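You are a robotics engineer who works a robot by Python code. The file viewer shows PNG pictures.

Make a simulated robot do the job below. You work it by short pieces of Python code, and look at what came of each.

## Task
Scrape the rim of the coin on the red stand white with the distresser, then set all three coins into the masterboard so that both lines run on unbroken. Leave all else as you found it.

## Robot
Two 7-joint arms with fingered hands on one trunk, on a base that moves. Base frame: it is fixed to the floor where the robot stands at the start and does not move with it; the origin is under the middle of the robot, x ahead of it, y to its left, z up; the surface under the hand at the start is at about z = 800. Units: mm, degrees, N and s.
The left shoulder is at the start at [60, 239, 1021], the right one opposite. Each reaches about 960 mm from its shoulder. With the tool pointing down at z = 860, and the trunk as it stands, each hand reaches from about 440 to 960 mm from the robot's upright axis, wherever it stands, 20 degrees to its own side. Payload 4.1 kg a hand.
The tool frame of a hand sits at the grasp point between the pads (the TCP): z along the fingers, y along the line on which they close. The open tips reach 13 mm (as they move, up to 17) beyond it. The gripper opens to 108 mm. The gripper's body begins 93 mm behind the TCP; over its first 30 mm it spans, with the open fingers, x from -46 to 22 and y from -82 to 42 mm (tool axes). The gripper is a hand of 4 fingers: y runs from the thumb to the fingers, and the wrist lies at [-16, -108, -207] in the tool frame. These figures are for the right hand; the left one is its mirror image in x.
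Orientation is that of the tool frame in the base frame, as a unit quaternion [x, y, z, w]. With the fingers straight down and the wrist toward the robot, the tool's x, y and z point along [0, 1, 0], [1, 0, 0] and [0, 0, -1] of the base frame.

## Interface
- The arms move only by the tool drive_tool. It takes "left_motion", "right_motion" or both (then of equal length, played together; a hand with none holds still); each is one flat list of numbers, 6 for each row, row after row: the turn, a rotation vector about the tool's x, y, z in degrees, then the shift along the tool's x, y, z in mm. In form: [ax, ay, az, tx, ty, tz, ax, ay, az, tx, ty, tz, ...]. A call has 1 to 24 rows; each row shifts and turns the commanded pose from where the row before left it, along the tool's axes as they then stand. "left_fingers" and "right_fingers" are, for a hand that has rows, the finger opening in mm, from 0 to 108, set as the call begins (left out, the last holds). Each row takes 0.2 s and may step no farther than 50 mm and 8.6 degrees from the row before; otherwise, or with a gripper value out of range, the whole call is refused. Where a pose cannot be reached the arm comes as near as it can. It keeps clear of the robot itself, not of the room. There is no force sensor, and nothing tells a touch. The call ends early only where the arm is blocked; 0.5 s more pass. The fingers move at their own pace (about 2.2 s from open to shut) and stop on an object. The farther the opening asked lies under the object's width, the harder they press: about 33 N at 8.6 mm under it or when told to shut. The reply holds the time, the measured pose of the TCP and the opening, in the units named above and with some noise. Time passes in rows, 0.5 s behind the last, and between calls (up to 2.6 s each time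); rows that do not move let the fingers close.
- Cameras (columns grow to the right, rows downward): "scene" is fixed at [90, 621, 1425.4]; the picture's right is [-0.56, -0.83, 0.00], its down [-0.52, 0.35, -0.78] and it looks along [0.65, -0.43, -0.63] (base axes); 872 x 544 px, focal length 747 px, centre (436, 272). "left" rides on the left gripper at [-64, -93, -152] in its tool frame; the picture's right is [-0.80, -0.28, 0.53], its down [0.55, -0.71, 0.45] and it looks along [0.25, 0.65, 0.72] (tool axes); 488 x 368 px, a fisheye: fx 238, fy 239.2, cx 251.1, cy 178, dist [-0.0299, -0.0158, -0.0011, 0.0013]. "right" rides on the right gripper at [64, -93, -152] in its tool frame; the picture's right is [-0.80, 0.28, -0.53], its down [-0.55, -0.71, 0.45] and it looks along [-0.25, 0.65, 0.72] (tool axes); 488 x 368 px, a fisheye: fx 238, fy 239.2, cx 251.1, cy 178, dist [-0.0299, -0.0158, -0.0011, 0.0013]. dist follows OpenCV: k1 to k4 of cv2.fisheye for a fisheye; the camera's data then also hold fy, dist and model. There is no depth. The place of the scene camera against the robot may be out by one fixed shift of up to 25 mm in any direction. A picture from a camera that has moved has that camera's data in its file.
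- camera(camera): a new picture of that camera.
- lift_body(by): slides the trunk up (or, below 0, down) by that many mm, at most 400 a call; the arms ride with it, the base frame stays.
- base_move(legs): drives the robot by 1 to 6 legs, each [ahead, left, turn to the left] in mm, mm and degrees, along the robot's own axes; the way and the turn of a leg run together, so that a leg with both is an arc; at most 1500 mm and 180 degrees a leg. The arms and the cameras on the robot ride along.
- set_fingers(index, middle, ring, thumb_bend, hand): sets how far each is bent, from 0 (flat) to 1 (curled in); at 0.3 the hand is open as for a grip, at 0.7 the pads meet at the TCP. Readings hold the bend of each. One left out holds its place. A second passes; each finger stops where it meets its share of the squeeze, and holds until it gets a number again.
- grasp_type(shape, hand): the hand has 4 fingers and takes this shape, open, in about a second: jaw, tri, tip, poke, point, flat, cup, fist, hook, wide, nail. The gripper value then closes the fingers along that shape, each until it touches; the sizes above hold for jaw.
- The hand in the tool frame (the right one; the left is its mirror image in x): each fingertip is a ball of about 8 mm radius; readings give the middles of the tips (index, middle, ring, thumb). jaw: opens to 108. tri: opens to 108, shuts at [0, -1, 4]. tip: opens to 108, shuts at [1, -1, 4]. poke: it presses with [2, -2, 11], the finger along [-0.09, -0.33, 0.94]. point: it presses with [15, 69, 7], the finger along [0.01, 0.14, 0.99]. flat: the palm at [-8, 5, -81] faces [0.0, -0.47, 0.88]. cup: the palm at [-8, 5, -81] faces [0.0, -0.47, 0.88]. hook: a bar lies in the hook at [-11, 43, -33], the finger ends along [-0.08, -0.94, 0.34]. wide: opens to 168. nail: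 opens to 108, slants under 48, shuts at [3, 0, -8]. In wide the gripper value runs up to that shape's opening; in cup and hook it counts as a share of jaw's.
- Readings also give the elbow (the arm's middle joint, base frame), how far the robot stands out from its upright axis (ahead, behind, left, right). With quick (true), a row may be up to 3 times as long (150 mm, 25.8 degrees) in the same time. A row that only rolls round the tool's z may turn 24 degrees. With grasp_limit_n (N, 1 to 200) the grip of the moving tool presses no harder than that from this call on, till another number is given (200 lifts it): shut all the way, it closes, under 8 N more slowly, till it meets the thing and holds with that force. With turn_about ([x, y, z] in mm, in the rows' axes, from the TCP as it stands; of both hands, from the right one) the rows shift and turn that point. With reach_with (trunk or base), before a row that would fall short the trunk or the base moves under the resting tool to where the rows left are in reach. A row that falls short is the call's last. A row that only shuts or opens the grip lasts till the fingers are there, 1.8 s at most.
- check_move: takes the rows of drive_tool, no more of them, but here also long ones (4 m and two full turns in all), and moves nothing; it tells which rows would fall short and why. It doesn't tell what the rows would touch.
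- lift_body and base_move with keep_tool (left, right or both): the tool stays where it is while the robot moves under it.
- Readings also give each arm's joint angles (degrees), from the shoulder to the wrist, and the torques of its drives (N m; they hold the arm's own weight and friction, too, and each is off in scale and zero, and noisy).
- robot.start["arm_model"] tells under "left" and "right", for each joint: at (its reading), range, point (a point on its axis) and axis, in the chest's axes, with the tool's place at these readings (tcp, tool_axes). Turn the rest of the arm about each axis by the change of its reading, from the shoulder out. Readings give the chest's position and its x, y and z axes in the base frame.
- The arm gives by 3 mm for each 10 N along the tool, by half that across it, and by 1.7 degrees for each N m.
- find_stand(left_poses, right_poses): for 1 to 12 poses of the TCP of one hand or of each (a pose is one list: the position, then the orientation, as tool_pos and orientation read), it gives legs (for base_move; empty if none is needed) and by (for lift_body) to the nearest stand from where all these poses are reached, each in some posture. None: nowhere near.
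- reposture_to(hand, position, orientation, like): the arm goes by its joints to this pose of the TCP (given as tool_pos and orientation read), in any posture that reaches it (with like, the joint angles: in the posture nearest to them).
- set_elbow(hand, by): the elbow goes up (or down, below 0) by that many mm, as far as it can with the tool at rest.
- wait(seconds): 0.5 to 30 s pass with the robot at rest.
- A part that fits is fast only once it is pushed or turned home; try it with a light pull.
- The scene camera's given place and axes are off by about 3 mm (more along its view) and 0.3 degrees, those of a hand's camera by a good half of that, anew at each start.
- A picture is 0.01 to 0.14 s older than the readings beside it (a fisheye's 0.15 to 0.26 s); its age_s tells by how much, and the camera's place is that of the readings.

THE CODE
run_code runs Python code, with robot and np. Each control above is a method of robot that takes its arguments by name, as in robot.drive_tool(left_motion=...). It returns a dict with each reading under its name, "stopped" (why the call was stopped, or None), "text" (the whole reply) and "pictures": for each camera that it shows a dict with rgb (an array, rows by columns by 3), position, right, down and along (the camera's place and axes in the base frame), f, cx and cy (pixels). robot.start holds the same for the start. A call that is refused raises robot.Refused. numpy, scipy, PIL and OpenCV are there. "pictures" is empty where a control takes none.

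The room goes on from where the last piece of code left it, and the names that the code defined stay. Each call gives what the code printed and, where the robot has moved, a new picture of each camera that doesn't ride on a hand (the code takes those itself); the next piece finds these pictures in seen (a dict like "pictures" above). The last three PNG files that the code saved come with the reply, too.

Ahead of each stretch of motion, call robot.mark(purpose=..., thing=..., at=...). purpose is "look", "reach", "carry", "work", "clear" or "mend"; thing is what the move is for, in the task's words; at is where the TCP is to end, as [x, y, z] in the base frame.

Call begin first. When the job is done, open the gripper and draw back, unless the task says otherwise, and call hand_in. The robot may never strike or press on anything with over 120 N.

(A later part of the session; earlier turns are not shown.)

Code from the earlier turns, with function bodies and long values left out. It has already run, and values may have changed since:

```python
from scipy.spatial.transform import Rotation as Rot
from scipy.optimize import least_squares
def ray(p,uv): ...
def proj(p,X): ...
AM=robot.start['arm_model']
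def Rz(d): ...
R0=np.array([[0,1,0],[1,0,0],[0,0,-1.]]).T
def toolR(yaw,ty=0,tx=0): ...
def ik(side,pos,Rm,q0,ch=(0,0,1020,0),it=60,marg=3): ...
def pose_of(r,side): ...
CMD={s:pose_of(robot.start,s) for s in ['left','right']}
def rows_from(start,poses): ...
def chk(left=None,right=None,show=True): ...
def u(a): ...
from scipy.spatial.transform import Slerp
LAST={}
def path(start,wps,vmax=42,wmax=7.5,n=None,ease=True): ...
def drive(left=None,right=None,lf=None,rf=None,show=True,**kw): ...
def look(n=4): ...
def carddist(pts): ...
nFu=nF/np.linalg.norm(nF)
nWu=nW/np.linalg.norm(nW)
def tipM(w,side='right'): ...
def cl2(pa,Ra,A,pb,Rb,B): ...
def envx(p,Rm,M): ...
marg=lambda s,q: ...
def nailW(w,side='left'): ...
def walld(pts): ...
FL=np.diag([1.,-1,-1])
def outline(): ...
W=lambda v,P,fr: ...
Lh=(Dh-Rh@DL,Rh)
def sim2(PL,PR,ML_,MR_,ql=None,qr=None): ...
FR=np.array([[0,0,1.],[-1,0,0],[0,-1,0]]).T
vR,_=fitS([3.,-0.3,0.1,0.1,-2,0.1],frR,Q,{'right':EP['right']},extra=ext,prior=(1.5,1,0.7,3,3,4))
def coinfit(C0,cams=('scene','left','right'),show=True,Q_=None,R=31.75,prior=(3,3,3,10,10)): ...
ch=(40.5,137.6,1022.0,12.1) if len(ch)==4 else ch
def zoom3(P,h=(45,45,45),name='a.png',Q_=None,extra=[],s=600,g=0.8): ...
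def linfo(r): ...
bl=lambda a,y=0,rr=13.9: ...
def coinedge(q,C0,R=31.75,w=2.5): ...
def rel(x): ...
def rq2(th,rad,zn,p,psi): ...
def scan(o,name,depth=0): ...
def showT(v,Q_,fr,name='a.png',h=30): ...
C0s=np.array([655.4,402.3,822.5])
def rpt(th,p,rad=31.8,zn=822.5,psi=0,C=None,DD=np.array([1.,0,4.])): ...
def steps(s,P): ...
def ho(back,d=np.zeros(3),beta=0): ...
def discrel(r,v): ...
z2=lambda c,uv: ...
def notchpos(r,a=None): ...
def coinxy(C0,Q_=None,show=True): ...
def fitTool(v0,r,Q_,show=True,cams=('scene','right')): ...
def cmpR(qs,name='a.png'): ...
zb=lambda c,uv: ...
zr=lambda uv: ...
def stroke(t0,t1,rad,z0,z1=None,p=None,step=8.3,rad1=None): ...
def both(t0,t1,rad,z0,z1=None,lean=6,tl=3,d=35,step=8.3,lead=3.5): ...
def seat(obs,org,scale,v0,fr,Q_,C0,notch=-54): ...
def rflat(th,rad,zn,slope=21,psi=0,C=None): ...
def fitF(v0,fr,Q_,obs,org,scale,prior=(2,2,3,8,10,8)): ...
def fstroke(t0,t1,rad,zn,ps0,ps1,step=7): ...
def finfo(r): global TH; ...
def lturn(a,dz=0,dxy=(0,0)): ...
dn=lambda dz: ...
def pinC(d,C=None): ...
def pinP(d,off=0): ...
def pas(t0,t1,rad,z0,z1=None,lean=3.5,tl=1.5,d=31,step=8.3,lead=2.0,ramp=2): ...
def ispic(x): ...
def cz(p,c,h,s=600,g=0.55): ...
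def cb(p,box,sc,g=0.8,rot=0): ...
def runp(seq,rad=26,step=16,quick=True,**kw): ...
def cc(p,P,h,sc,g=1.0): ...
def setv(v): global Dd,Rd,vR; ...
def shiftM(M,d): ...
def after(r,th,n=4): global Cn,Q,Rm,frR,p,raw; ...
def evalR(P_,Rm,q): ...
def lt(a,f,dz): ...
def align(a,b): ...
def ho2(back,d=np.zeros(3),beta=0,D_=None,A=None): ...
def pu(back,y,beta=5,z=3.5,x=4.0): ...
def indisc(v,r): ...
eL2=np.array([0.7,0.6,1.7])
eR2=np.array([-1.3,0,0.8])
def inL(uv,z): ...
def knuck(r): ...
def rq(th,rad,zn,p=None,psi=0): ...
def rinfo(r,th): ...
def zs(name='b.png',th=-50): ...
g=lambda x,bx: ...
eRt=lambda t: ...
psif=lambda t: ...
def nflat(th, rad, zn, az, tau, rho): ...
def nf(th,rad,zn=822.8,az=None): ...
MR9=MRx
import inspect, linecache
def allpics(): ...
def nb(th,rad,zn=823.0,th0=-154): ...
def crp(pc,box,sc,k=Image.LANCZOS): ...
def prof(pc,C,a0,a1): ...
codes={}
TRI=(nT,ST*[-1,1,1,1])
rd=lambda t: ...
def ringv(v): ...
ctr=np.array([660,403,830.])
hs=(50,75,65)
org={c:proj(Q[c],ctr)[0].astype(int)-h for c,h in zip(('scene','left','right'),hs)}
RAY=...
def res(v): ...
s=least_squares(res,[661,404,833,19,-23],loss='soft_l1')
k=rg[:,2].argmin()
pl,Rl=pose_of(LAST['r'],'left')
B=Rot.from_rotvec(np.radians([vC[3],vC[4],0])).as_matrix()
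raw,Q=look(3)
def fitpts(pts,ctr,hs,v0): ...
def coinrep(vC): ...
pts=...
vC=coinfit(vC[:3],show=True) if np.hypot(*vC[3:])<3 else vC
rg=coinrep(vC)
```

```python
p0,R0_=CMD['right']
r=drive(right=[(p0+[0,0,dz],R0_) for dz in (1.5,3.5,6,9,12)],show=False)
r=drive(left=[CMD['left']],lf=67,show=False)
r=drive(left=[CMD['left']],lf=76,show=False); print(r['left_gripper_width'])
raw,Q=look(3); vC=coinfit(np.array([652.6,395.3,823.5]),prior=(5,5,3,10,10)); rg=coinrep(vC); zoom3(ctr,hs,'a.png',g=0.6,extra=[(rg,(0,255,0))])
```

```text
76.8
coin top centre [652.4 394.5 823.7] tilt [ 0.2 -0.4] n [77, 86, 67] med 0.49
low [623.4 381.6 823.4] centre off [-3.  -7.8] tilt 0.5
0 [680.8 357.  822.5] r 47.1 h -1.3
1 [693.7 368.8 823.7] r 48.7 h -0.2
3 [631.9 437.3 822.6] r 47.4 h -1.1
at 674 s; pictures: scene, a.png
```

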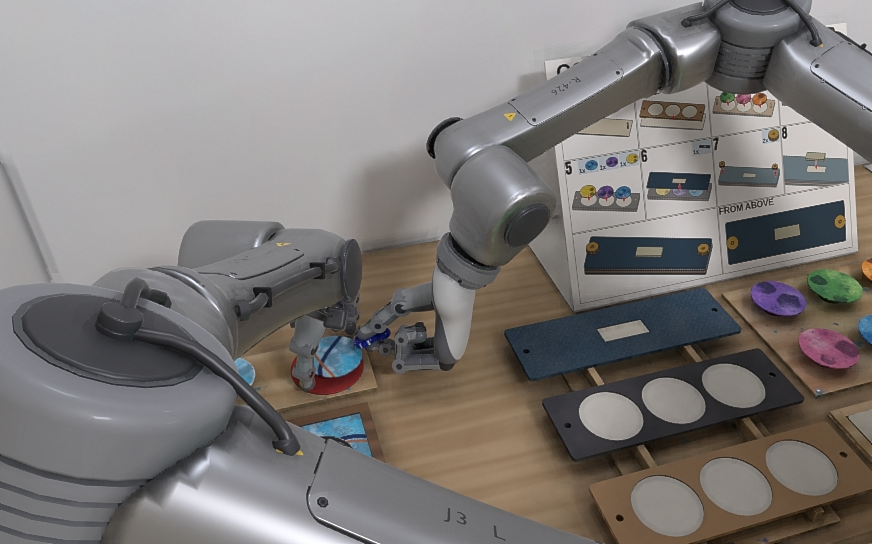

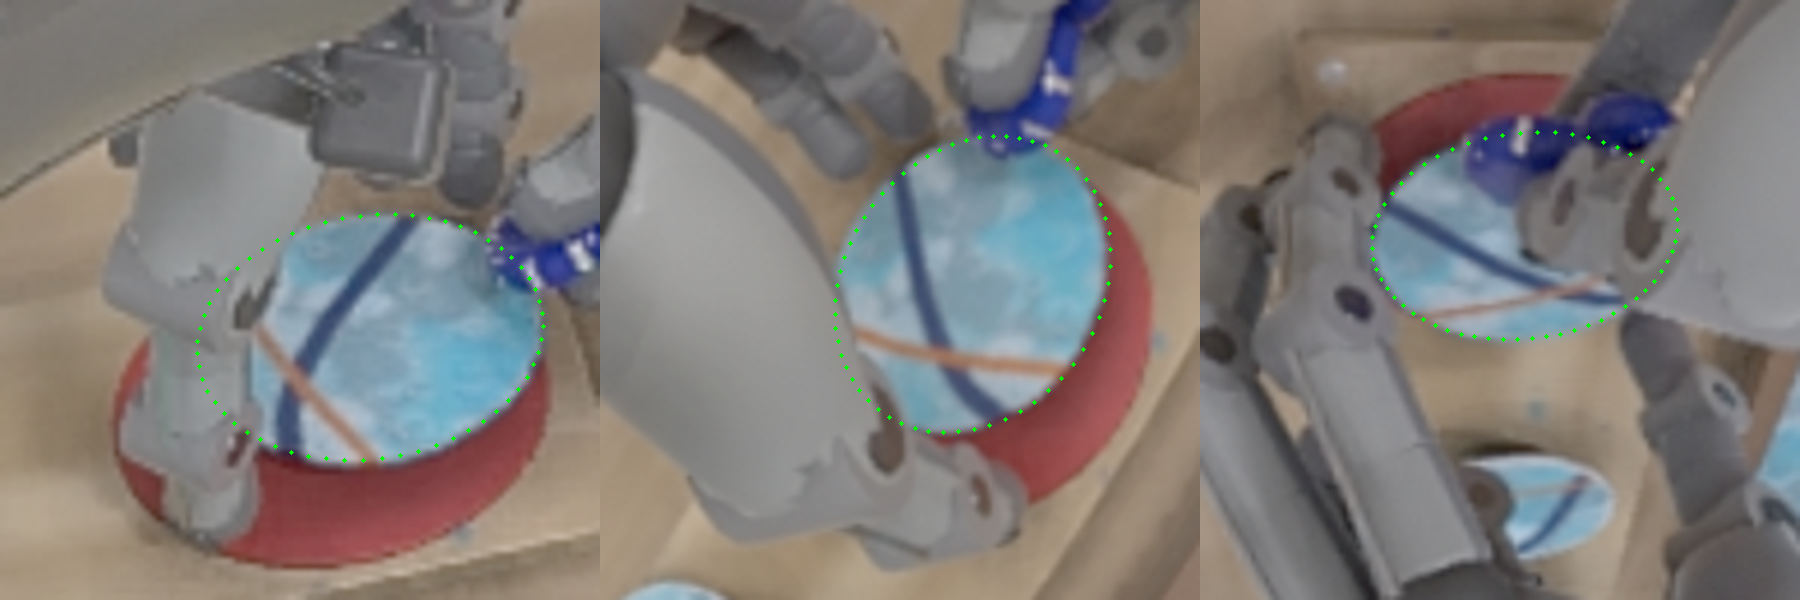

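```python
for i in range(193,208):
    ls=[l.strip()[:230] for l in codes[i].split('\n') if 'drive(' in l or l.startswith(('P=','PR','for '))]
    print('#',i,ls)
```

```text
# 193 ["r=drive(left=[lp2(-55,-5),lp2(-55,-1.5),lp2(-55,1.5),lp2(-55,4.5)],grasp_limit_n=16); status(r,['right'])"]
# 194 []
# 195 ['r=drive(right=[rp2(54,825.5),rp2(50.5,824),rp2(48.3,823.6)])']
# 196 ['r=drive(right=[rp2(46.5,823.0),rp2(44.5,822.8)],show=False); rinfo(r); view(3)']
# 197 ["r=drive(left=[lp2(y,4.5) for y in (-59,-67,-75,-83,-91,-99,-107,-111)]); rinfo(r); print(force('left',rLfree,r))"]
# 198 ['for ly in (-111,-140,-170):']
# 199 ['PR_=[rp2(44.5,822.6,-107),rp2(44.3,822.4,-104)]+[rp2(44.3,822.4,t) for t in (-97,-90,-84,-84)]', "r=drive(left=[CMD['left']],right=PR_,lf=6,show=False); rinfo(r,-84); status(r,['left'])", 'r=drive(right=[rp2(44.3,822.4,t) for t in (-90,-98,-106,-114,-122,-130,-135)],show=False); rinfo(r,-135)']
# 200 ["r=drive(left=[LPn]*2,show=False); status(r,['left'])", 'r=drive(right=[rp2(44.2,821.6,-135)]+sweep(-135,-97,44.2,821.6,821.6),show=False); rinfo(r,-97); LOG.append(r)', 'r=drive(right=sweep(-97,-135,44.2,821.2,820.4),show=False); rinfo(r,-135); LOG.append(r)', "for c in ('left','right'): Q[c]=locate(raw[c],c,show=False)"]
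# 201 []
# 202 ['r=drive(right=[rp2(44.2,820.8,-134)]+sweep(-134,-82,44.2,820.8,821.2),show=False); rinfo(r,-82); LOG.append(r)']
# 203 ["for c in ('left','right'): Q2[c]=locate(raw[c],c,show=False)"]
# 204 ['for i,z in enumerate(zs):', "r=drive(right=rows,quick=True,show=False); rinfo(r,-88); status(r,['left'])"]
# 205 ['r=drive(right=rows,show=False); rinfo(r,-106)', 'r=drive(right=rows,show=False); rinfo(r,cur)']
# 206 ['r=drive(right=sweep(-106,-90,44.6,821.4)+[rp2(46,821.8,-84),rp2(50,823,-80)],show=False); rinfo(r,-80)', "for j,(nm,Qx,Cx,rot) in enumerate((('before',Q0s,{'scene':(654.1,402.4),'left':(654.7,402.1),'right':(654.9,402.3)},0),('5 passes',Q2,{'scene':(656.1,405.1),'left':(656.8,405.1),'right':(656.8,404.7)},0),('now',Q3,cs,0))):"]
# 207 ["for c in ('scene','right','left'):"]
at 674 s; pictures: none, as the robot has not moved
```

```python
r=LAST['r']; CC=np.array([652.4,394.5,822.5])
v16=np.array([9.8,-4.2,4.8,-3,-3.5,-2.]); setv(v16); DRt=FR@v16[:3]
Rv=Rot.from_rotvec(np.radians(v16[3:6])).as_matrix(); A_=align(FR@Rv[:,2],FR[:,2])
print(indisc(v16,r))
MRh=shiftM(tipM(0),[1,-5,0])
for beta in (-20,-10,0,10,20):
    P_,Rm=ho2(0,beta=beta); q,e,pt=ik('right',P_,Rm,np.array(r['right_joint angles']),ch)
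    tf=(P_+eR2+np.array(r['right_fingertips'])[[0,3]]@Rm.T-Lh[0]-eL2)@Lh[1]
    print(beta,round(e),marg('right',q),carddist(pt),cl2(Lh[0]+eL2,Lh[1],nailW(46),P_+eR2,Rm,MRh),cl2(Lh[0]+eL2,Lh[1],nailW(26),P_+eR2,Rm,MRh),tf.round(1).tolist())
p0,R0_=CMD['left']
L1=[(p0+[0,0,dz],R0_) for dz in (3,10,20,32,42,48)]
R1=path(CMD['right'],[(CMD['right'][0]+[-8,-14,22],CMD['right'][1]),ho2(62)],n=12)
L2=path(L1[-1],[(np.array([625,385,884.]),Slerp([0,1],Rot.from_matrix([R0_,Lh[1]]))(0.55).as_matrix()),Lh],n=10)
print(steps('left',L1+L2),steps('right',R1))
_=sim2(L1[1::2],R1[:6][1::2],TRI,MR9); _=sim2(L2[1::2],R1[6:][1::2]+[R1[-1]],nailW(90),MR9)
```

```text
[[-6.9  1.2 -7.9]
 [-6.2  3.3  9.3]]
-20 0 35 140 (np.float64(9.5), 'curl', 'thumb') (np.float64(3.3), 'index', 'thumb') [[-8.2, 2.5, 4.4], [-8.1, 0.3, -12.8]]
-10 0 41 160 (np.float64(9.9), 'curl', 'thumb') (np.float64(4.4), 'index', 'thumb') [[-8.2, 1.3, 4.4], [-7.8, -0.9, -12.8]]
0 0 45 184 (np.float64(10.1), 'curl', 'thumb') (np.float64(5.4), 'index', 'thumb') [[-8.1, 0.1, 4.4], [-7.3, -2.0, -12.8]]
10 0 47 210 (np.float64(10.1), 'curl', 'thumb') (np.float64(4.4), 'thumb', 'thumb') [[-7.7, -1.1, 4.4], [-6.6, -3.0, -12.8]]
20 0 45 237 (np.float64(10.0), 'curl', 'thumb') (np.float64(3.3), 'thumb', 'thumb') [[-7.2, -2.2, 4.4], [-5.7, -3.9, -12.8]]
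(np.float64(7.6), np.float64(14.2)) (np.float64(6.0), np.float64(19.1))
0 e 0 0 m 36 48 hh 31.9 index thumb env 3.6 coinR 36.7 album card 129 tab 226 wall 160 arms 270
1 e 0 0 m 38 46 hh 51.8 index thumb env 24.5 coinR 48.1 album card 146 tab 248 wall 161 arms 281
2 e 0 0 m 38 45 hh 69.2 palm thumb env 40.0 coinR 61.9 album card 164 tab 264 wall 161 arms 287
0 e 0 0 m 36 44 hh 84.8 palm thumb env 56.5 coinR 76.0 album card 182 tab 257 wall 154 arms 302
1 e 0 0 m 30 44 hh 95.0 palm thumb env 59.8 coinR 86.7 album card 196 tab 239 wall 149 arms 315
2 e 0 0 m 20 43 hh 94.7 palm thumb env 57.4 frame 89.7 album card 202 tab 214 wall 162 arms 319
3 e 0 0 m 12 43 hh 76.6 curl thumb env 57.5 frame 89.7 album card 202 tab 185 wall 178 arms 319
4 e 0 0 m 12 43 hh 64.9 curl thumb env 62.8 coinR 89.7 album card 202 tab 183 wall 180 arms 317
at 674 s; pictures: none, as the robot has not moved
```

```python
robot.mark(purpose='reach',thing='distresser, taken over by the left hand',at=Lh[0].round().tolist())
r=drive(L1,R1[:6],show=False)
r=robot.grasp_type(shape='nail',hand='left'); LAST['r']=r
Rr=R1[6:]+[R1[-1]]*2+[ho2(54),ho2(42),ho2(30),ho2(22)]
r=drive(L2+[Lh]*2,Rr,lf=46)
raw,Q=look(6); p,Rm=pose_of(r,'right'); frR=(p,Rm@FR)
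print(discrel(r,vR)); showT(vR,Q,frR,'a.png',h=34)
Pc=W(vR,np.array([[-8,0,0.]]),frR)[0]; org={c:proj(Q[c],Pc)[0].astype(int)-34 for c in Q}; scale={c:600/68 for c in Q}
zoom3(Pc,(34,34,34),'b.png',g=0.6)
```

```text
t 679.0 stopped None chest [41.0, 136.7, 1016.7]
left [595.5 344.8 880.1] err [ 1.  -1.6 -1.3] rot [-0.1 -0.3  0.1] w 46.3 tips [[-0.2, 30.6, -8.1], [9.7, -4.1, -51.5], [27.5, -8.2, -59.6], [1.9, -31.3, -8.8]] bend [0.59, 0.93, 0.95, 0.3] 
   q [122.0, 62.3, -135.0, 130.5, 145.8, 30.4, 14.1] tau [20.12, 1.75, 8.57, -2.0, -0.71, 0.84, 0.05]
right [585.9 322.6 903.3] err [-1.5 -0.2 -0.1] rot [-0.2  0.3  0. ] w 0.9 tips [[3.2, 3.6, 3.4], [-9.0, -2.6, -63.1], [-26.4, -4.3, -70.1], [0.2, -13.5, 3.2]] bend [0.71, 1.0, 1.0, 0.67] 
   q [109.8, 37.7, -91.0, 95.2, -81.1, 71.9, 2.2] tau [29.52, 5.74, 6.36, -2.37, 0.44, -0.26, 0.0]
[-23.2   1.7  -6.4]
at 679 s; pictures: scene, a.png, b.png
```

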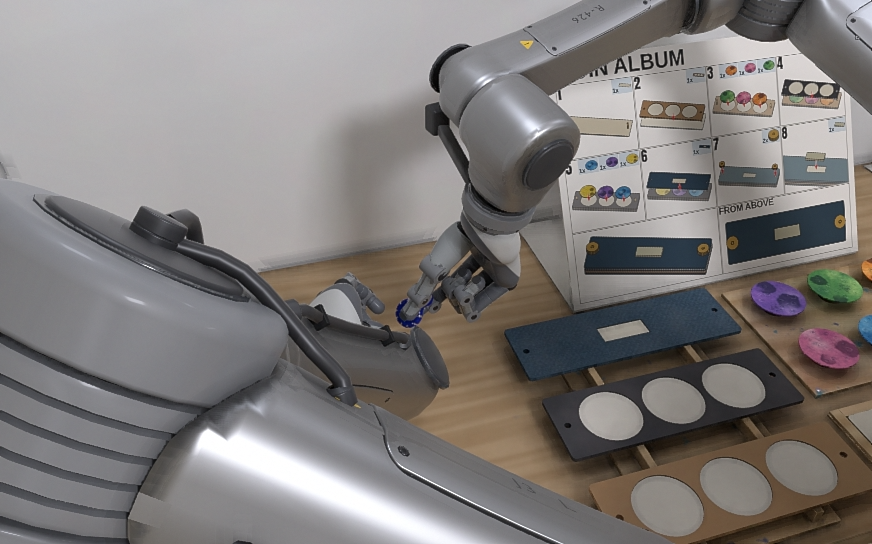

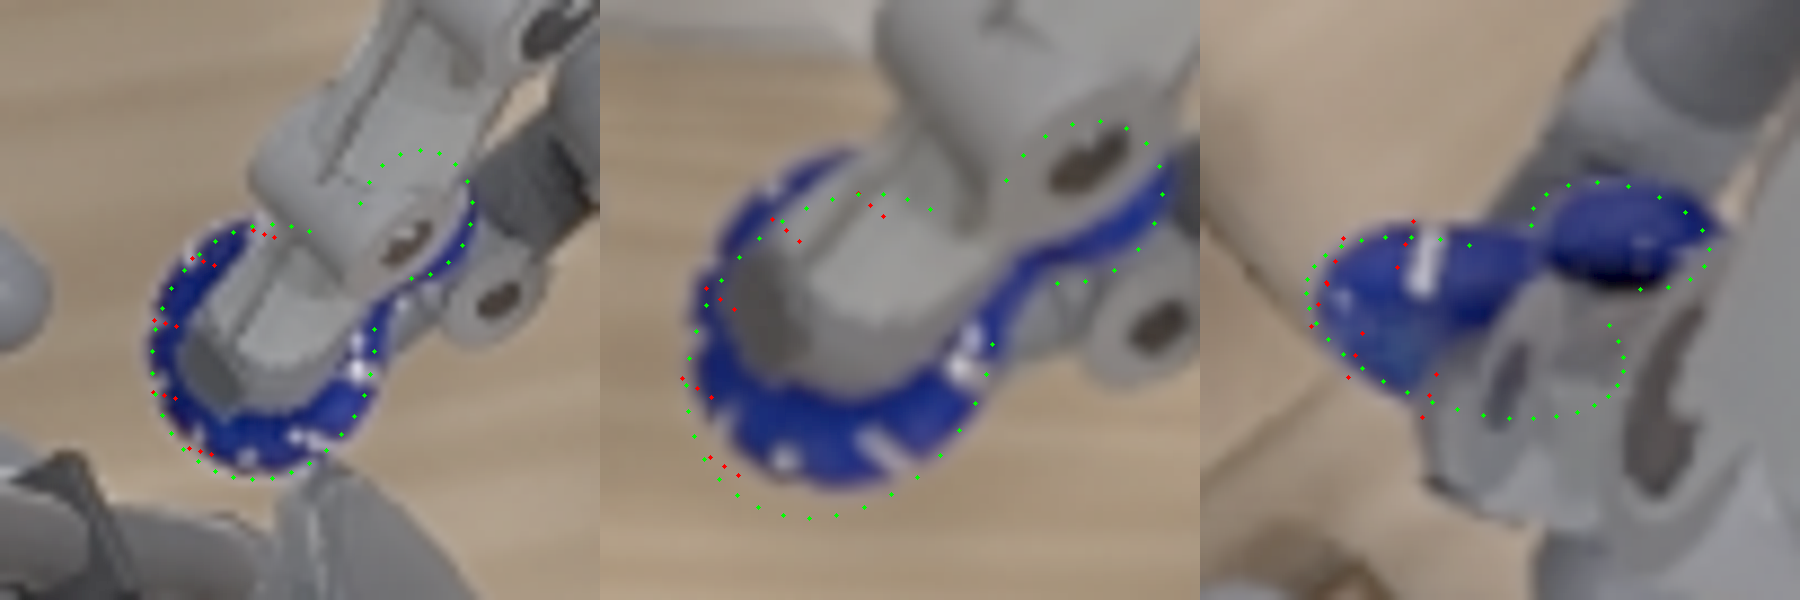

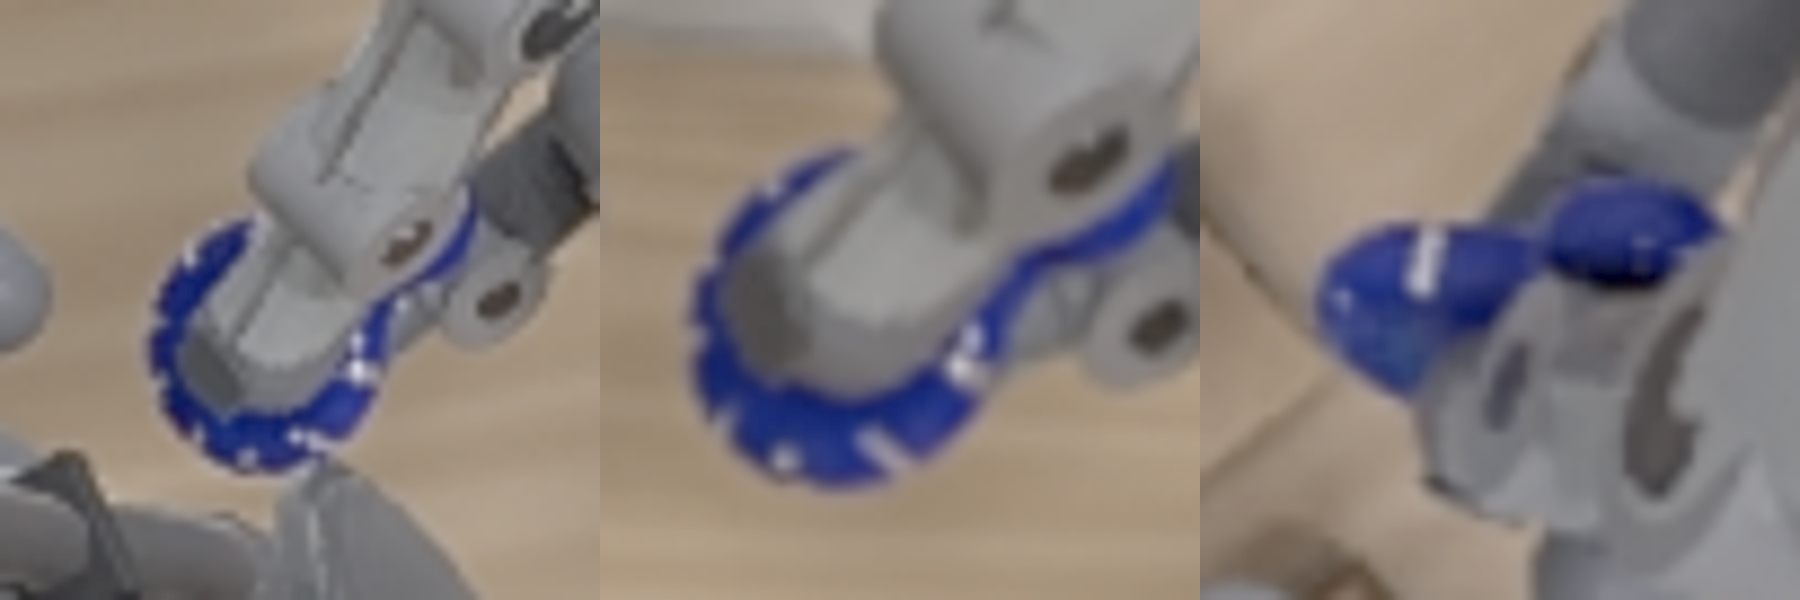

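```python
d0=discrel(r,vR); tgt=np.array([1.8,-1.5,-3.8]); dd=Lh[1]@(tgt-d0)
p0,R0_=CMD['right']
r=drive(None,[(p0+dd*k,R0_) for k in (0.3,0.65,0.9,1.0)])
print(discrel(r,vR)); raw,Q=look(8)
pR,Rr=pose_of(r,'right'); frR=(pR,Rr@FR); pl,Rl=pose_of(r,'left')
tipsL=pl+np.array(r['left_fingertips'])[[0,3]]@Rl.T
ex=[(W(vR,outline(),frR),(0,255,0)),(np.linspace(*tipsL,7),(255,255,0))]
zoom3(pl,(55,55,55),extra=ex,g=0.7)
```

```text
t 680.3 stopped None chest [41.0, 136.5, 1016.7]
right [587.  338.9 884.7] err [-2.7 -0.1  0.7] rot [ 0.1  0.1 -0. ] w 0.9 tips [[3.2, 3.6, 3.4], [-9.0, -2.6, -63.1], [-26.4, -4.3, -70.1], [0.2, -13.5, 3.2]] bend [0.71, 1.0, 1.0, 0.67] 
   q [108.6, 34.8, -91.6, 93.1, -82.7, 70.5, 3.0] tau [30.11, 5.46, 6.88, -2.2, 0.5, -0.18, -0.04]
[ 1.3 -2.6 -4.9]
at 680 s; pictures: scene, a.png
```

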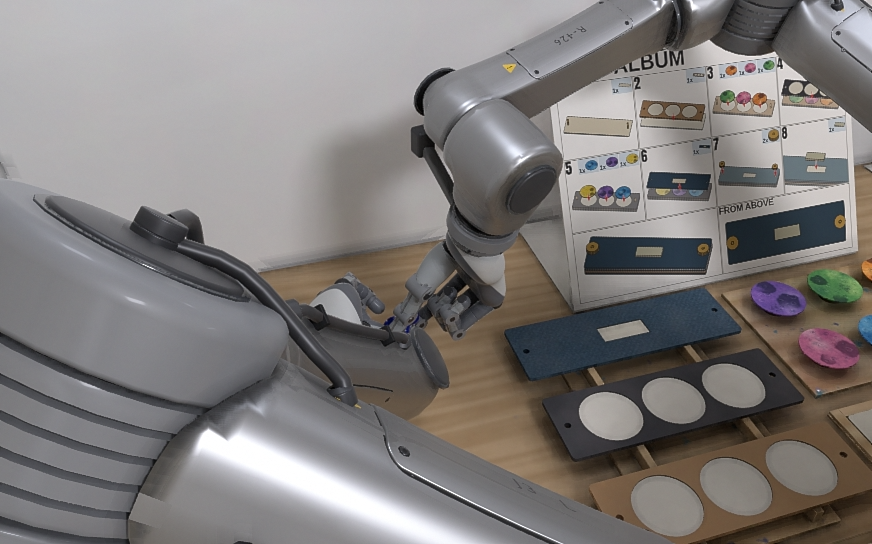

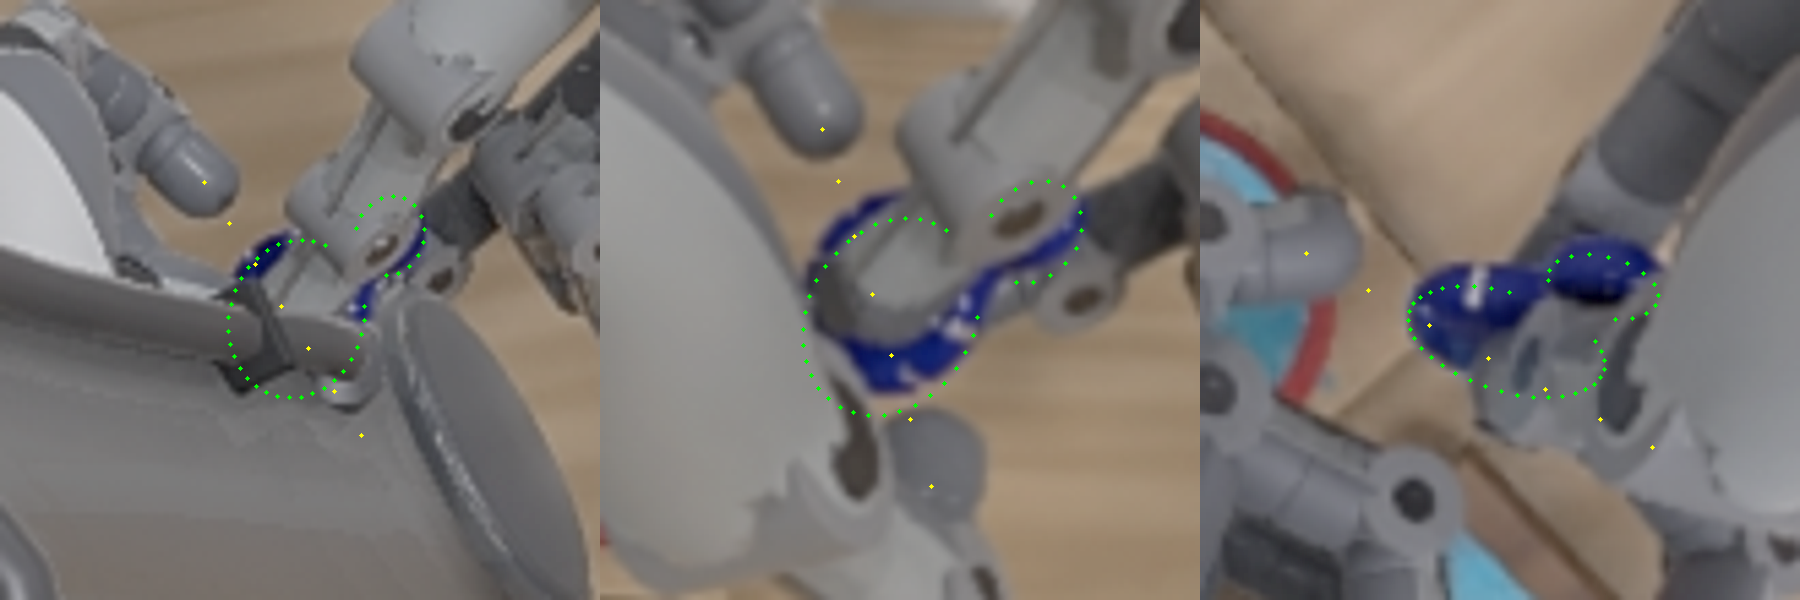

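```python
p0,R0_=CMD['right']
r=drive(None,[(p0+Lh[1]@np.array([0.6,0.8,1.3]),R0_)],show=False); print(discrel(r,vR))
r=drive([CMD['left']]*6,None,lf=0,grasp_limit_n=6); print(discrel(r,vR),r['right_fingertips'])
raw,Q=look(8)
pR,Rr=pose_of(r,'right'); frR=(pR,Rr@FR); pl,Rl=pose_of(r,'left')
tipsL=pl+np.array(r['left_fingertips'])[[0,3]]@Rl.T
zoom3(pl,(45,45,45),extra=[(tipsL,(255,255,0))],g=0.7)
```

```text
[ 2.6  0.1 -3.2]
t 683.7 stopped None chest [41.0, 136.7, 1016.6]
left [595.3 345.2 880.5] err [ 0.8 -1.2 -0.9] rot [-0.1 -0.3 -0.1] w 26.0 tips [[-2.1, 21.1, -7.5], [8.6, -3.1, -62.3], [27.1, -5.1, -71.4], [-0.2, -20.5, -9.2]] bend [0.7, 1.0, 1.0, 0.3] 
   q [122.0, 62.4, -135.0, 130.5, 145.7, 30.2, 14.1] tau [19.05, 1.18, 8.98, -2.85, -0.68, 0.82, 0.17]
[ 2.6  0.3 -2.2] [[3.2, 3.6, 3.4], [-9.0, -2.6, -63.1], [-26.4, -4.3, -70.1], [0.2, -13.5, 3.2]]
at 684 s; pictures: scene, a.png
```

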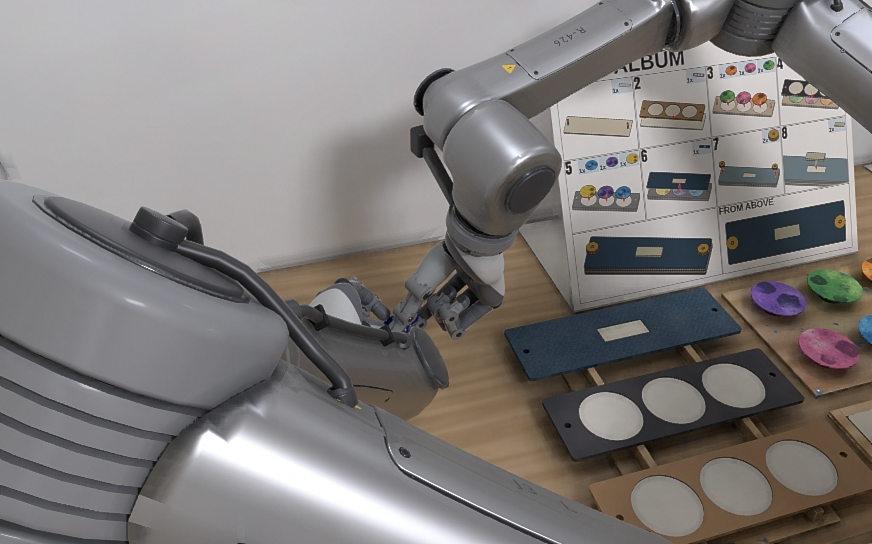

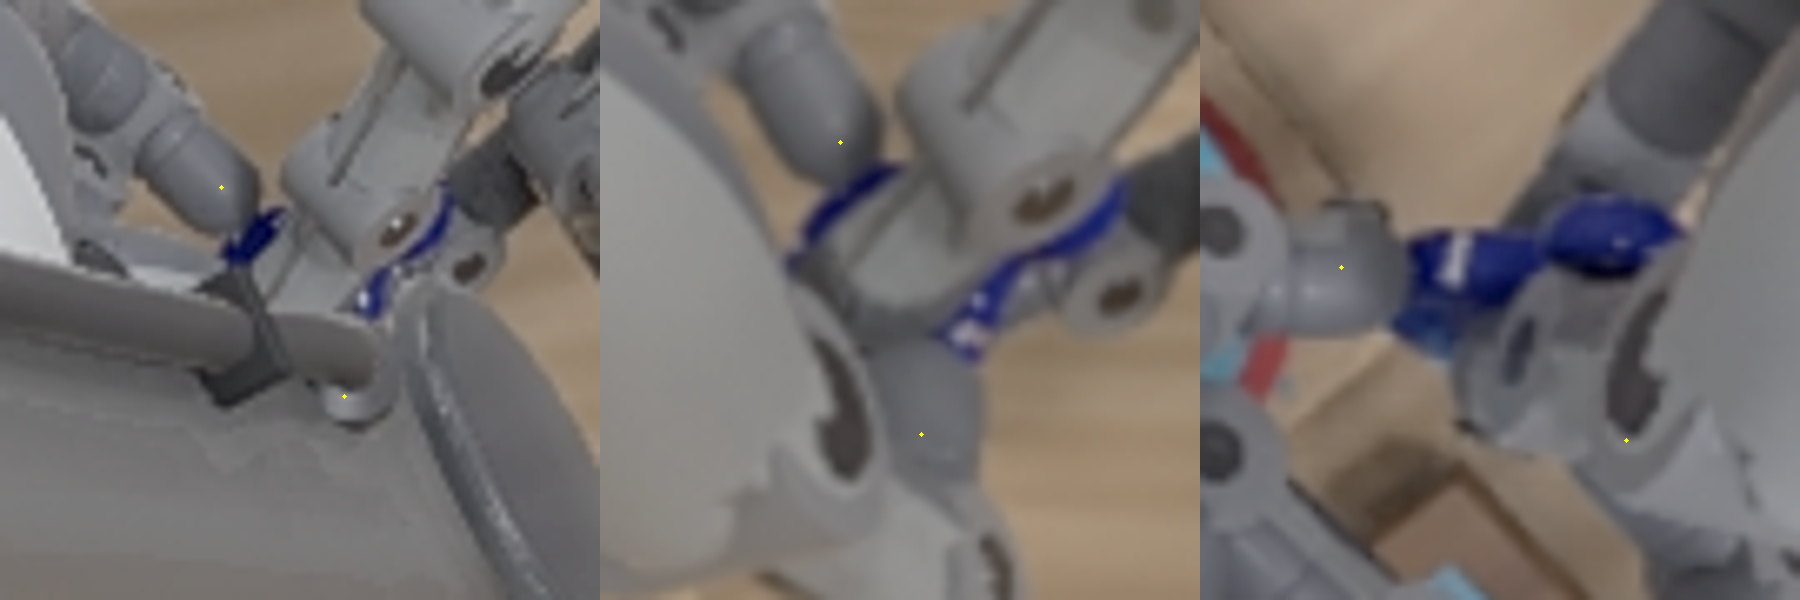

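```python
robot.mark(purpose='clear',thing='distresser, now in the left hand',at=(CMD['right'][0]-CMD['right'][1][:,2]*64).round().tolist())
r=drive(None,[CMD['right']]*2,rf=13,show=False); print(r['left_gripper_width'],r['left_fingertips'])
p0,R0_=CMD['right']; zR=R0_[:,2]
assert r['left_gripper_width']>22
r=drive(None,[(p0-zR*b,R0_) for b in (6,18,34,50,60,64)],rf=16,show=False); print(r['left_gripper_width'],r['left_fingertips'])
raw,Q=look(8); pl,Rl=pose_of(r,'left'); frL=(pl,Rl@FL)
showT(np.array([1.5,0,2.5,0,0,0]),Q,frL,h=40)
```

```text
24.5 [[-2.0, 19.7, -8.1], [9.2, -2.1, -62.9], [26.9, -4.4, -71.1], [-0.2, -20.5, -9.2]]
24.5 [[-2.0, 19.7, -8.1], [9.2, -2.1, -62.9], [26.9, -4.4, -71.1], [-0.2, -20.5, -9.2]]
at 687 s; pictures: scene, a.png
```

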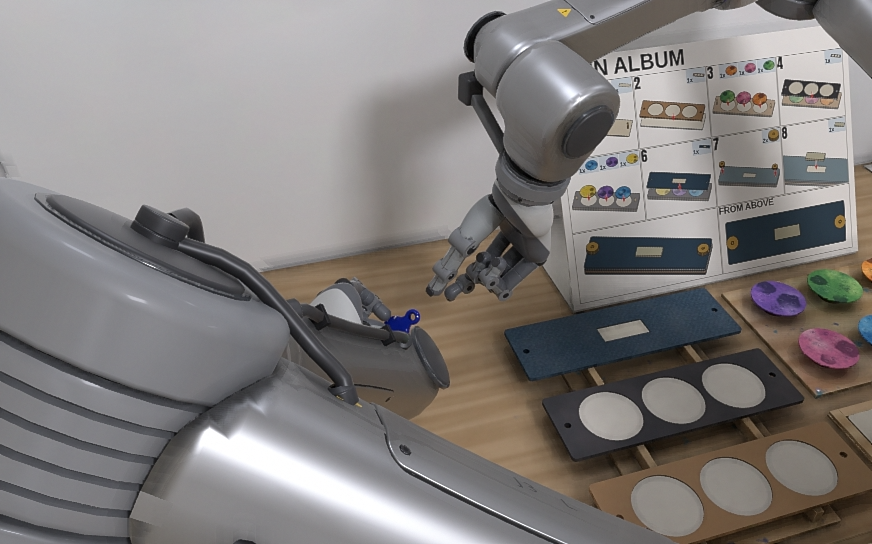

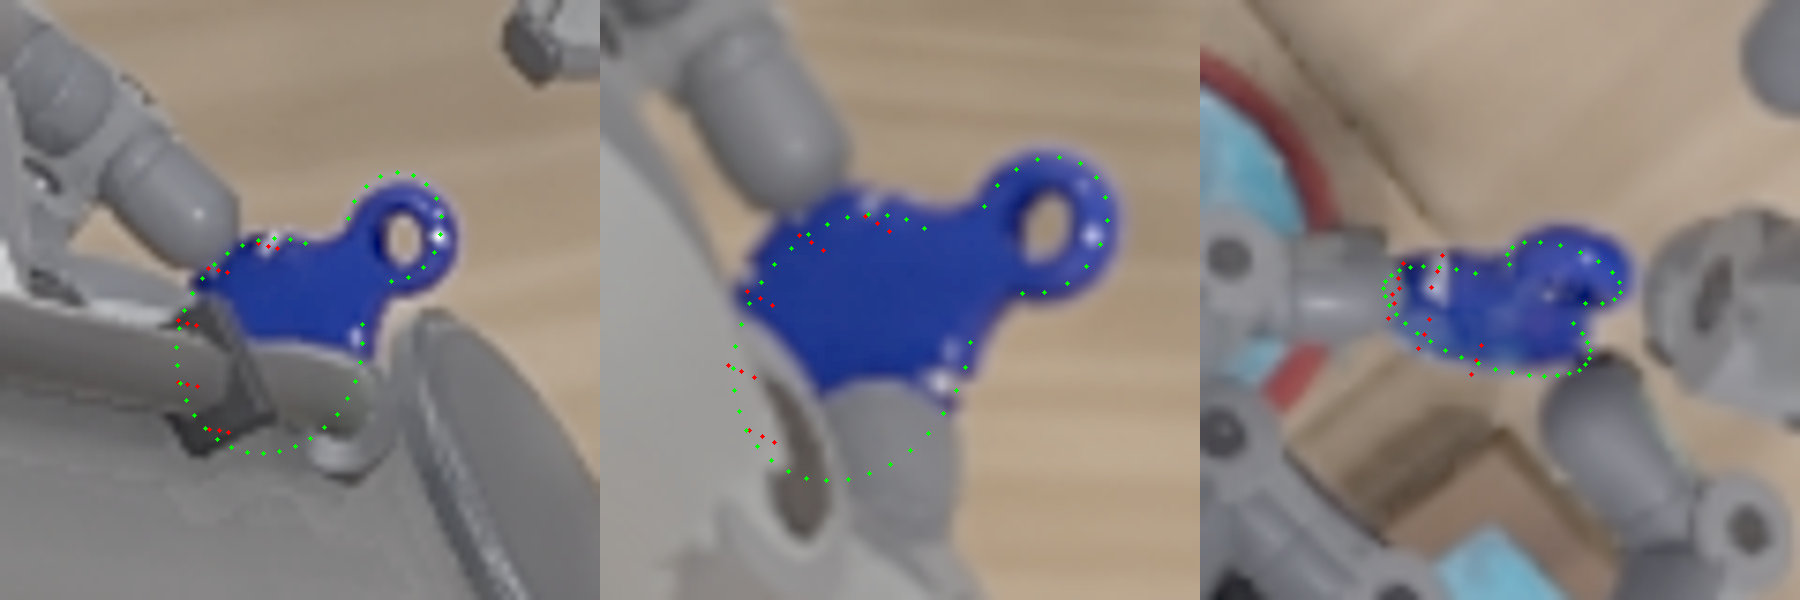

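```python
PK=590*nFu[:2]+640*nWu[:2] if len(nFu)==3 else 590*nFu+640*nWu
Y1=72.7; RPK=toolR(Y1); print(PK)
def lpk(z): return np.array([PK[0],PK[1],z]),RPK
Ls=Slerp([0,1],Rot.from_matrix([CMD['left'][1],RPK]))
Ll=path(CMD['left'],[(np.array([640,398,885.]),Ls(0.4).as_matrix()),(np.array([725,430,862.]),Ls(0.85).as_matrix()),lpk(822)],n=15)
# right: face pinch pose. a = azimuth of the fingers, pit = pitch below level
def rface(Pp,a,pit,roll=0):
    z=np.cos(np.radians(pit))*u(a)-np.sin(np.radians(pit))*np.array([0,0,1.]); x=np.cross([0,0,-1.],u(a)); y=np.cross(z,x)
    Rm=np.stack([x,y,z],1)@Rz(roll); return np.array(Pp,float)-Rm@np.array([0,-1,4.]),Rm
CH=np.array([650,398,868.]); AR=48; PIT=22
Rpre=rface(CH-75*rface(CH,AR,PIT)[1][:,2],AR,PIT)
Rr=[CMD['right']]*4+path(CMD['right'],[Rpre],n=11)
print(steps('left',Ll),steps('right',Rr))
ql,qr=sim2(Ll[::2],Rr[::2],nailW(25),tipM(16))
print(evalR(*rface(CH,AR,PIT),qr)[1])
_=chk(left=Ll,right=Rr)
```

```text
[753.4 435.9]
(np.float64(6.8), np.float64(21.0)) (np.float64(5.0), np.float64(6.7))
0 e 0 0 m 11 43 hh 53.4 thumb thumb env 63.8 coinR 81.2 album card 200 tab 188 wall 187 arms 310
1 e 3 0 m 3 43 hh 60.9 thumb thumb env 64.1 coinR 81.2 album card 200 tab 212 wall 236 arms 288
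2 e 40 0 m 3 43 hh 64.5 thumb thumb env 61.7 coinR 79.9 album card 199 tab 204 wall 231 arms 297
3 e 75 0 m 3 44 hh 55.5 cam wrist env 61.4 coinR 73.9 album card 192 tab 223 wall 214 arms 297
4 e 101 0 m 3 43 hh 45.1 wrist wrist env 57.5 coinR 64.6 album card 185 tab 255 wall 198 arms 285
5 e 0 0 m 3 42 hh 41.7 wrist wrist env 49.9 coinR 56.6 album card 181 tab 272 wall 312 arms 170
6 e 0 0 m 5 41 hh 55.2 wrist thumb env 48.3 coinR 54.1 album card 179 tab 256 wall 336 arms 164
7 e 0 0 m 7 41 hh 66.3 wrist thumb env 22.7 table 53.2 album card 179 tab 229 wall 336 arms 157
e 0 m 53 hh 12.7 index index env 21.9 coinR card 154 wall 429 arms 352
left hand would fall short: row 4, 5, 6, 7, 8, 9, 10, 11, 12, 13, 14 (row 4: joint 3, 5 at its end (1 is at the shoulder); short by 6.0 mm and 4.0 degrees; another posture of the arm reaches the last pose; with reach_with the robot looks for a place from which the rows are in reach)
left fingertips at the last pose, as now bent (base frame): [[762.0, 453.0, 831.0], [745.0, 436.0, 886.0], [727.0, 439.0, 894.0], [748.0, 416.0, 832.0]]
right fingertips at the last pose, as now bent (base frame): [[598.0, 342.0, 882.0], [562.0, 315.0, 920.0], [544.0, 322.0, 926.0], [605.0, 350.0, 911.0]]
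at 687 s; pictures: scene
```

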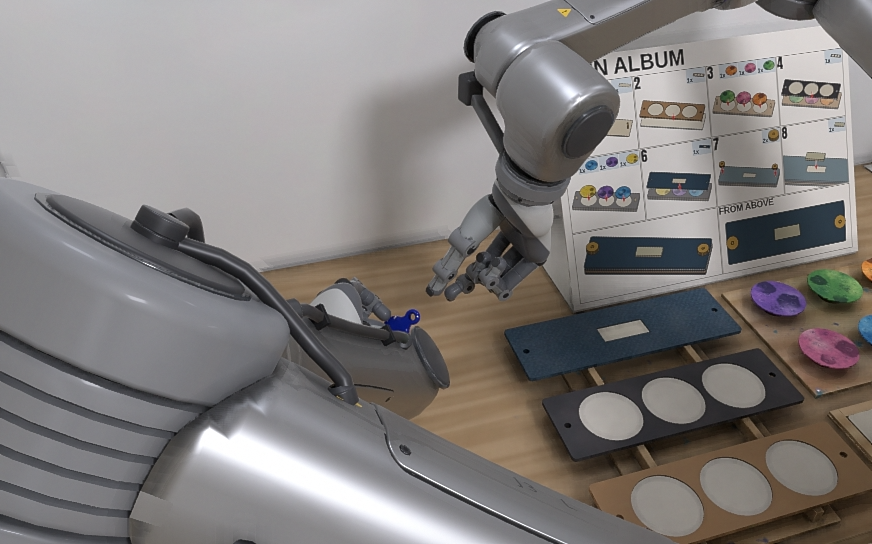

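```python
print(np.array(AM['left']['range']).tolist())
q0=np.array(LAST['r']['left_joint angles'])
def follow(side,P,q):
    out=[]
    for p_ in P:
        q,e,pt=ik(side,*p_,q,ch); out.append((q.copy(),e,pt))
    return out
for nm,xy in (('park',PK),('orig',np.array([546.5,327])),('hM',np.array([562.8,540.3]))):
    P=path(CMD['left'],[(np.r_[xy,850],toolR(-25))]); o=follow('left',P,q0); q=o[-1][0]; print(nm,'start',q.round(),round(max(e for _,e,_ in o)))
    for sg in (1,-1):
        qq=q.copy(); s=''
        for y in range(-25,-25+sg*175,sg*5):
            qq,e,pt=ik('left',np.r_[xy,815],toolR(y),qq,ch)
            if (y+25)%25==0: s+=' | %d: m%d e%d w%d'%(y,marg('left',qq),e,walld(pt))
            if y in (75,125,-125): s+=str(qq.round().astype(int).tolist())
        print(s)
```

```text
[[-66.0, 170.0], [-23.0, 147.0], [-147.0, 147.0], [2.0, 144.0], [-164.0, 164.0], [-115.0, 115.0], [-172.0, 172.0]]
park start [ 116.   44. -130.   89.  125.  -17.    8.] 0
 | -25: m14 e0 w197 | 0: m13 e0 w221 | 25: m15 e0 w243 | 50: m17 e0 w278 | 75: m19 e0 w311[113, 26, -128, 80, 98, -70, 131] | 100: m21 e0 w332 | 125: m11 e0 w307[100, 8, -122, 29, 118, -104, 143]
 | -25: m14 e0 w197 | -50: m36 e0 w156 | -75: m31 e0 w128 | -100: m17 e0 w119 | -125: m3 e26 w143[89, 16, -41, 12, 89, -112, -117] | -150: m3 e39 w181 | -175: m3 e47 w224
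orig start [ 140.   39. -144.  125.  161.    8.  -10.] 31
 | -25: m3 e32 w320 | 0: m3 e83 w323 | 25: m3 e120 w425 | 50: m7 e0 w406 | 75: m8 e0 w433[138, 19, -135, 123, 104, -54, 164] | 100: m3 e0 w431 | 125: m3 e0 w472[135, 10, -138, 99, 151, -68, 169]
 | -25: m3 e32 w320 | -50: m7 e0 w289 | -75: m25 e0 w192 | -100: m23 e0 w167 | -125: m21 e0 w178[98, 50, -94, 100, 143, -66, -85] | -150: m23 e0 w201 | -175: m20 e0 w225
hM start [ 125.   77. -144.  124.   77.  -14.   36.] 6
 | -25: m8 e0 w135 | 0: m16 e0 w120 | 25: m13 e0 w122 | 50: m14 e0 w133 | 75: m19 e0 w151[105, 62, -116, 125, 72, -85, 147] | 100: m9 e0 w167 | 125: m3 e0 w262[121, 41, -137, 104, 119, -76, 169]
 | -25: m8 e0 w135 | -50: m31 e0 w113 | -75: m25 e0 w85 | -100: m22 e0 w76 | -125: m24 e0 w87[89, 62, -90, 83, 140, -87, -105] | -150: m16 e0 w116 | -175: m8 e0 w152
at 687 s; pictures: none, as the robot has not moved
```

```python
Y1=85; RPK=toolR(Y1)
Ll=path(CMD['left'],[(np.array([680,412,878.]),toolR(-28)),(np.array([742,432,858.]),toolR(10)),(np.r_[PK,835],toolR(60)),lpk(818)],n=22)
Rr=[CMD['right']]*22
print(steps('left',Ll))
ql,qr=sim2(Ll[1::2],Rr[1::2],nailW(25),tipM(16))
_=chk(left=Ll)
```

```text
(np.float64(8.1), np.float64(18.6))
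0 e 0 0 m 10 43 hh 63.3 thumb thumb env 63.4 coinR 81.2 album card 200 tab 191 wall 193 arms 306
1 e 0 0 m 7 43 hh 88.1 thumb thumb env 54.3 coinR 81.2 album card 200 tab 229 wall 220 arms 290
2 e 0 0 m 6 43 hh 93.7 cam thumb env 55.1 coinR 81.2 album card 200 tab 258 wall 228 arms 269
3 e 0 0 m 4 43 hh 77.5 cam thumb env 53.8 coinR 81.2 album card 200 tab 268 wall 241 arms 254
4 e 0 0 m 10 43 hh 69.3 cam thumb env 52.1 coinR 81.2 album card 200 tab 259 wall 232 arms 247
5 e 0 0 m 12 43 hh 76.8 cam thumb env 50.6 coinR 81.2 album card 200 tab 249 wall 241 arms 231
6 e 0 0 m 13 43 hh 70.0 wrist thumb env 47.0 coinR 81.2 album card 200 tab 242 wall 259 arms 210
7 e 0 0 m 14 43 hh 61.9 wrist thumb env 43.9 table 81.2 album card 200 tab 235 wall 282 arms 191
8 e 0 0 m 15 43 hh 65.3 wrist cam env 35.8 table 81.2 album card 200 tab 242 wall 305 arms 175
9 e 0 0 m 16 43 hh 80.0 wrist cam env 25.3 table 81.2 album card 200 tab 231 wall 324 arms 164
10 e 0 0 m 17 43 hh 93.0 wrist cam env 16.6 back 81.2 album card 200 tab 225 wall 334 arms 159
left hand would fall short: row 9, 10, 11, 12, 13, 14, 15, 16, 17, 18, 19, 20, 21 (row 9: joint 3 at its end (1 is at the shoulder); short by 17.0 mm and 8.0 degrees; another posture of the arm reaches the last pose; with reach_with the robot looks for a place from which the rows are in reach)
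left fingertips at the last pose, as now bent (base frame): [[758.0, 455.0, 827.0], [745.0, 434.0, 882.0], [727.0, 434.0, 890.0], [752.0, 415.0, 828.0]]
at 687 s; pictures: scene
```

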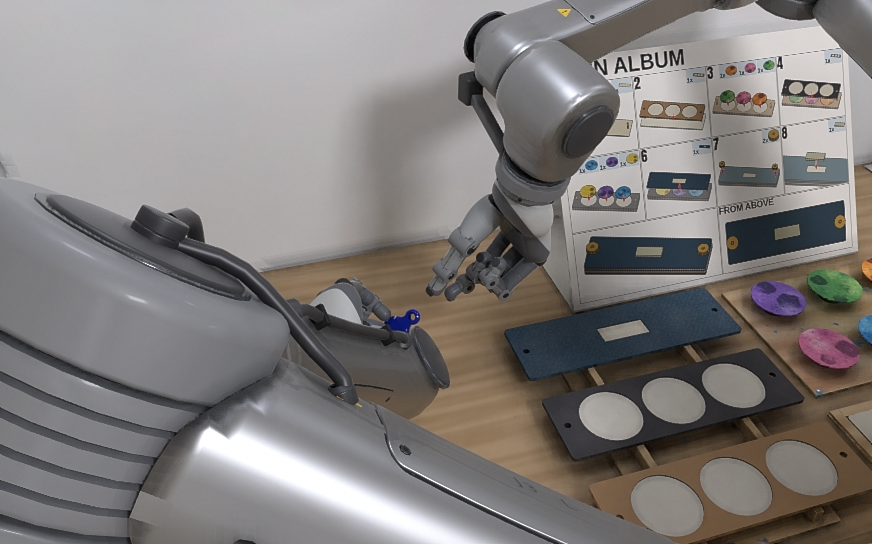

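```python
def tryp(P,side='left'):
    out=''
    P=P[:24] if len(P)<=24 else [P[int(round(i))] for i in np.linspace(0,len(P)-1,24)]
    r_=chk(**{side:P},show=False); return r_['text'].split('\n')[0][:170]
cands={}
for nm,wps in {'a':[(np.array([690,415,872.]),toolR(-45)),(np.r_[PK,845],toolR(-35)),(np.r_[PK,825],toolR(40)),lpk(818)],
               'b':[(np.array([690,415,872.]),toolR(-45)),(np.r_[PK+[15,10],830],toolR(-35)),(np.r_[PK+[15,10],822],toolR(40)),lpk(818)],
               'c':[(np.array([690,415,872.]),toolR(-35,-15)),(np.r_[PK,845],toolR(-10,-15)),(np.r_[PK,830],toolR(40,-10)),lpk(818)],
               'd':[(np.array([690,415,872.]),toolR(-35,15)),(np.r_[PK,845],toolR(-10,15)),(np.r_[PK,830],toolR(40,10)),lpk(818)],
               'e':[(np.array([690,415,872.]),toolR(-35,0,15)),(np.r_[PK,845],toolR(-10,0,15)),(np.r_[PK,830],toolR(40,0,10)),lpk(818)],
               'f':[(np.array([690,415,872.]),toolR(-35,0,-15)),(np.r_[PK,845],toolR(-10,0,-15)),(np.r_[PK,830],toolR(40,0,-10)),lpk(818)]}.items():
    P=path(CMD['left'],wps); cands[nm]=P; print(nm,len(P),tryp(P))
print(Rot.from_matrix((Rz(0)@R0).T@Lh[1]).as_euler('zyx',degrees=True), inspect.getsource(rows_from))
```

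```text
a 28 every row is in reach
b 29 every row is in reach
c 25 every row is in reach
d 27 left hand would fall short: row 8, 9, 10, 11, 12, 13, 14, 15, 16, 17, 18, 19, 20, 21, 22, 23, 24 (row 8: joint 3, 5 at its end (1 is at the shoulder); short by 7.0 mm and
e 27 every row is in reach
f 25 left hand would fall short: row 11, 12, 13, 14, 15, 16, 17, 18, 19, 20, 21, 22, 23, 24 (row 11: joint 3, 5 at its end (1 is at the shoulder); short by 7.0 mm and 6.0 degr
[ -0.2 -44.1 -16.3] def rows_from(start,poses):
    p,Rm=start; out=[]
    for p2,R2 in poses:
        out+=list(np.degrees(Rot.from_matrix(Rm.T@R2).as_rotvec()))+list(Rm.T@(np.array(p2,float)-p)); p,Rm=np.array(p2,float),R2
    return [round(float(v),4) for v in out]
at 687 s; pictures: scene
```

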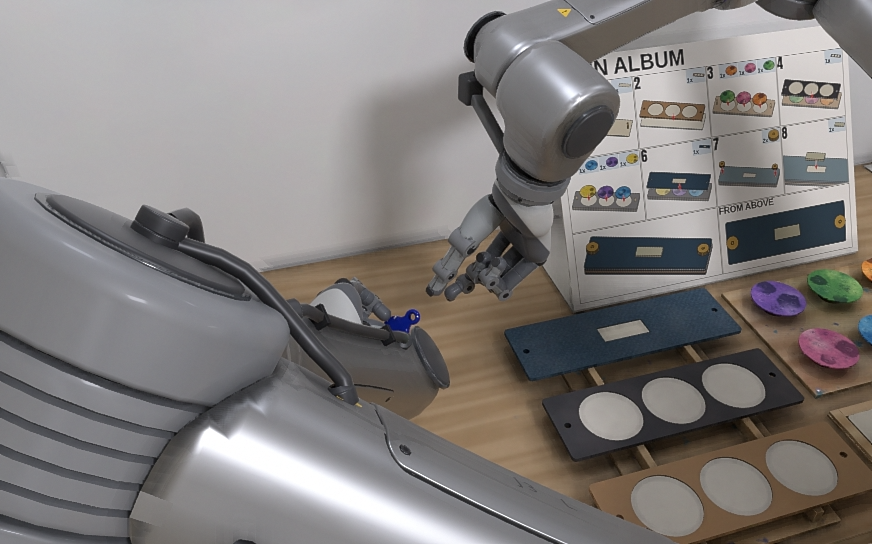

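```python
wps=[(np.array([690,415,872.]),toolR(-35,-15)),(np.r_[PK,845],toolR(-10,-15)),(np.r_[PK,830],toolR(40,-10)),lpk(816)]
Ll=path(CMD['left'],wps,n=24); print(steps('left',Ll),tryp(Ll))
o=follow('left',Ll,q0); print(min(walld(pt) for _,_,pt in o),min(envx(*p_,nailW(25))[0] for p_ in Ll),min(cl2(*p_,nailW(25),*CMD['right'],tipM(16))[0] for p_ in Ll))
assert steps('left',Ll)[0]<8.6 and 'every' in tryp(Ll)
robot.mark(purpose='carry',thing='distresser, set aside while the coin is taken up',at=lpk(802)[0].round().tolist())
r=drive(left=Ll)
raw,Q=look(3); pl,Rl=pose_of(r,'left'); frL=(pl,Rl@FL)
showT(np.array([1.5,0,2.5,0,0,0]),Q,frL,h=40)
```

```text
(np.float64(7.5), np.float64(27.1)) every row is in reach
136 16.6 53.0
t 692.8 stopped None chest [40.7, 135.9, 1017.2]
left [754.5 433.9 817.9] err [ 1.1 -2.   1.9] rot [-0.4 -0.6 -0.2] w 24.4 tips [[-2.0, 19.7, -8.1], [9.2, -2.1, -62.9], [26.9, -4.4, -71.1], [-0.2, -20.5, -9.2]] bend [0.7, 1.0, 1.0, 0.29] 
   q [110.1, 26.6, -120.9, 75.7, 98.1, -80.0, 135.7] tau [27.01, 9.21, 6.95, -5.44, -1.18, -0.56, 0.03]
at 693 s; pictures: scene, a.png
```

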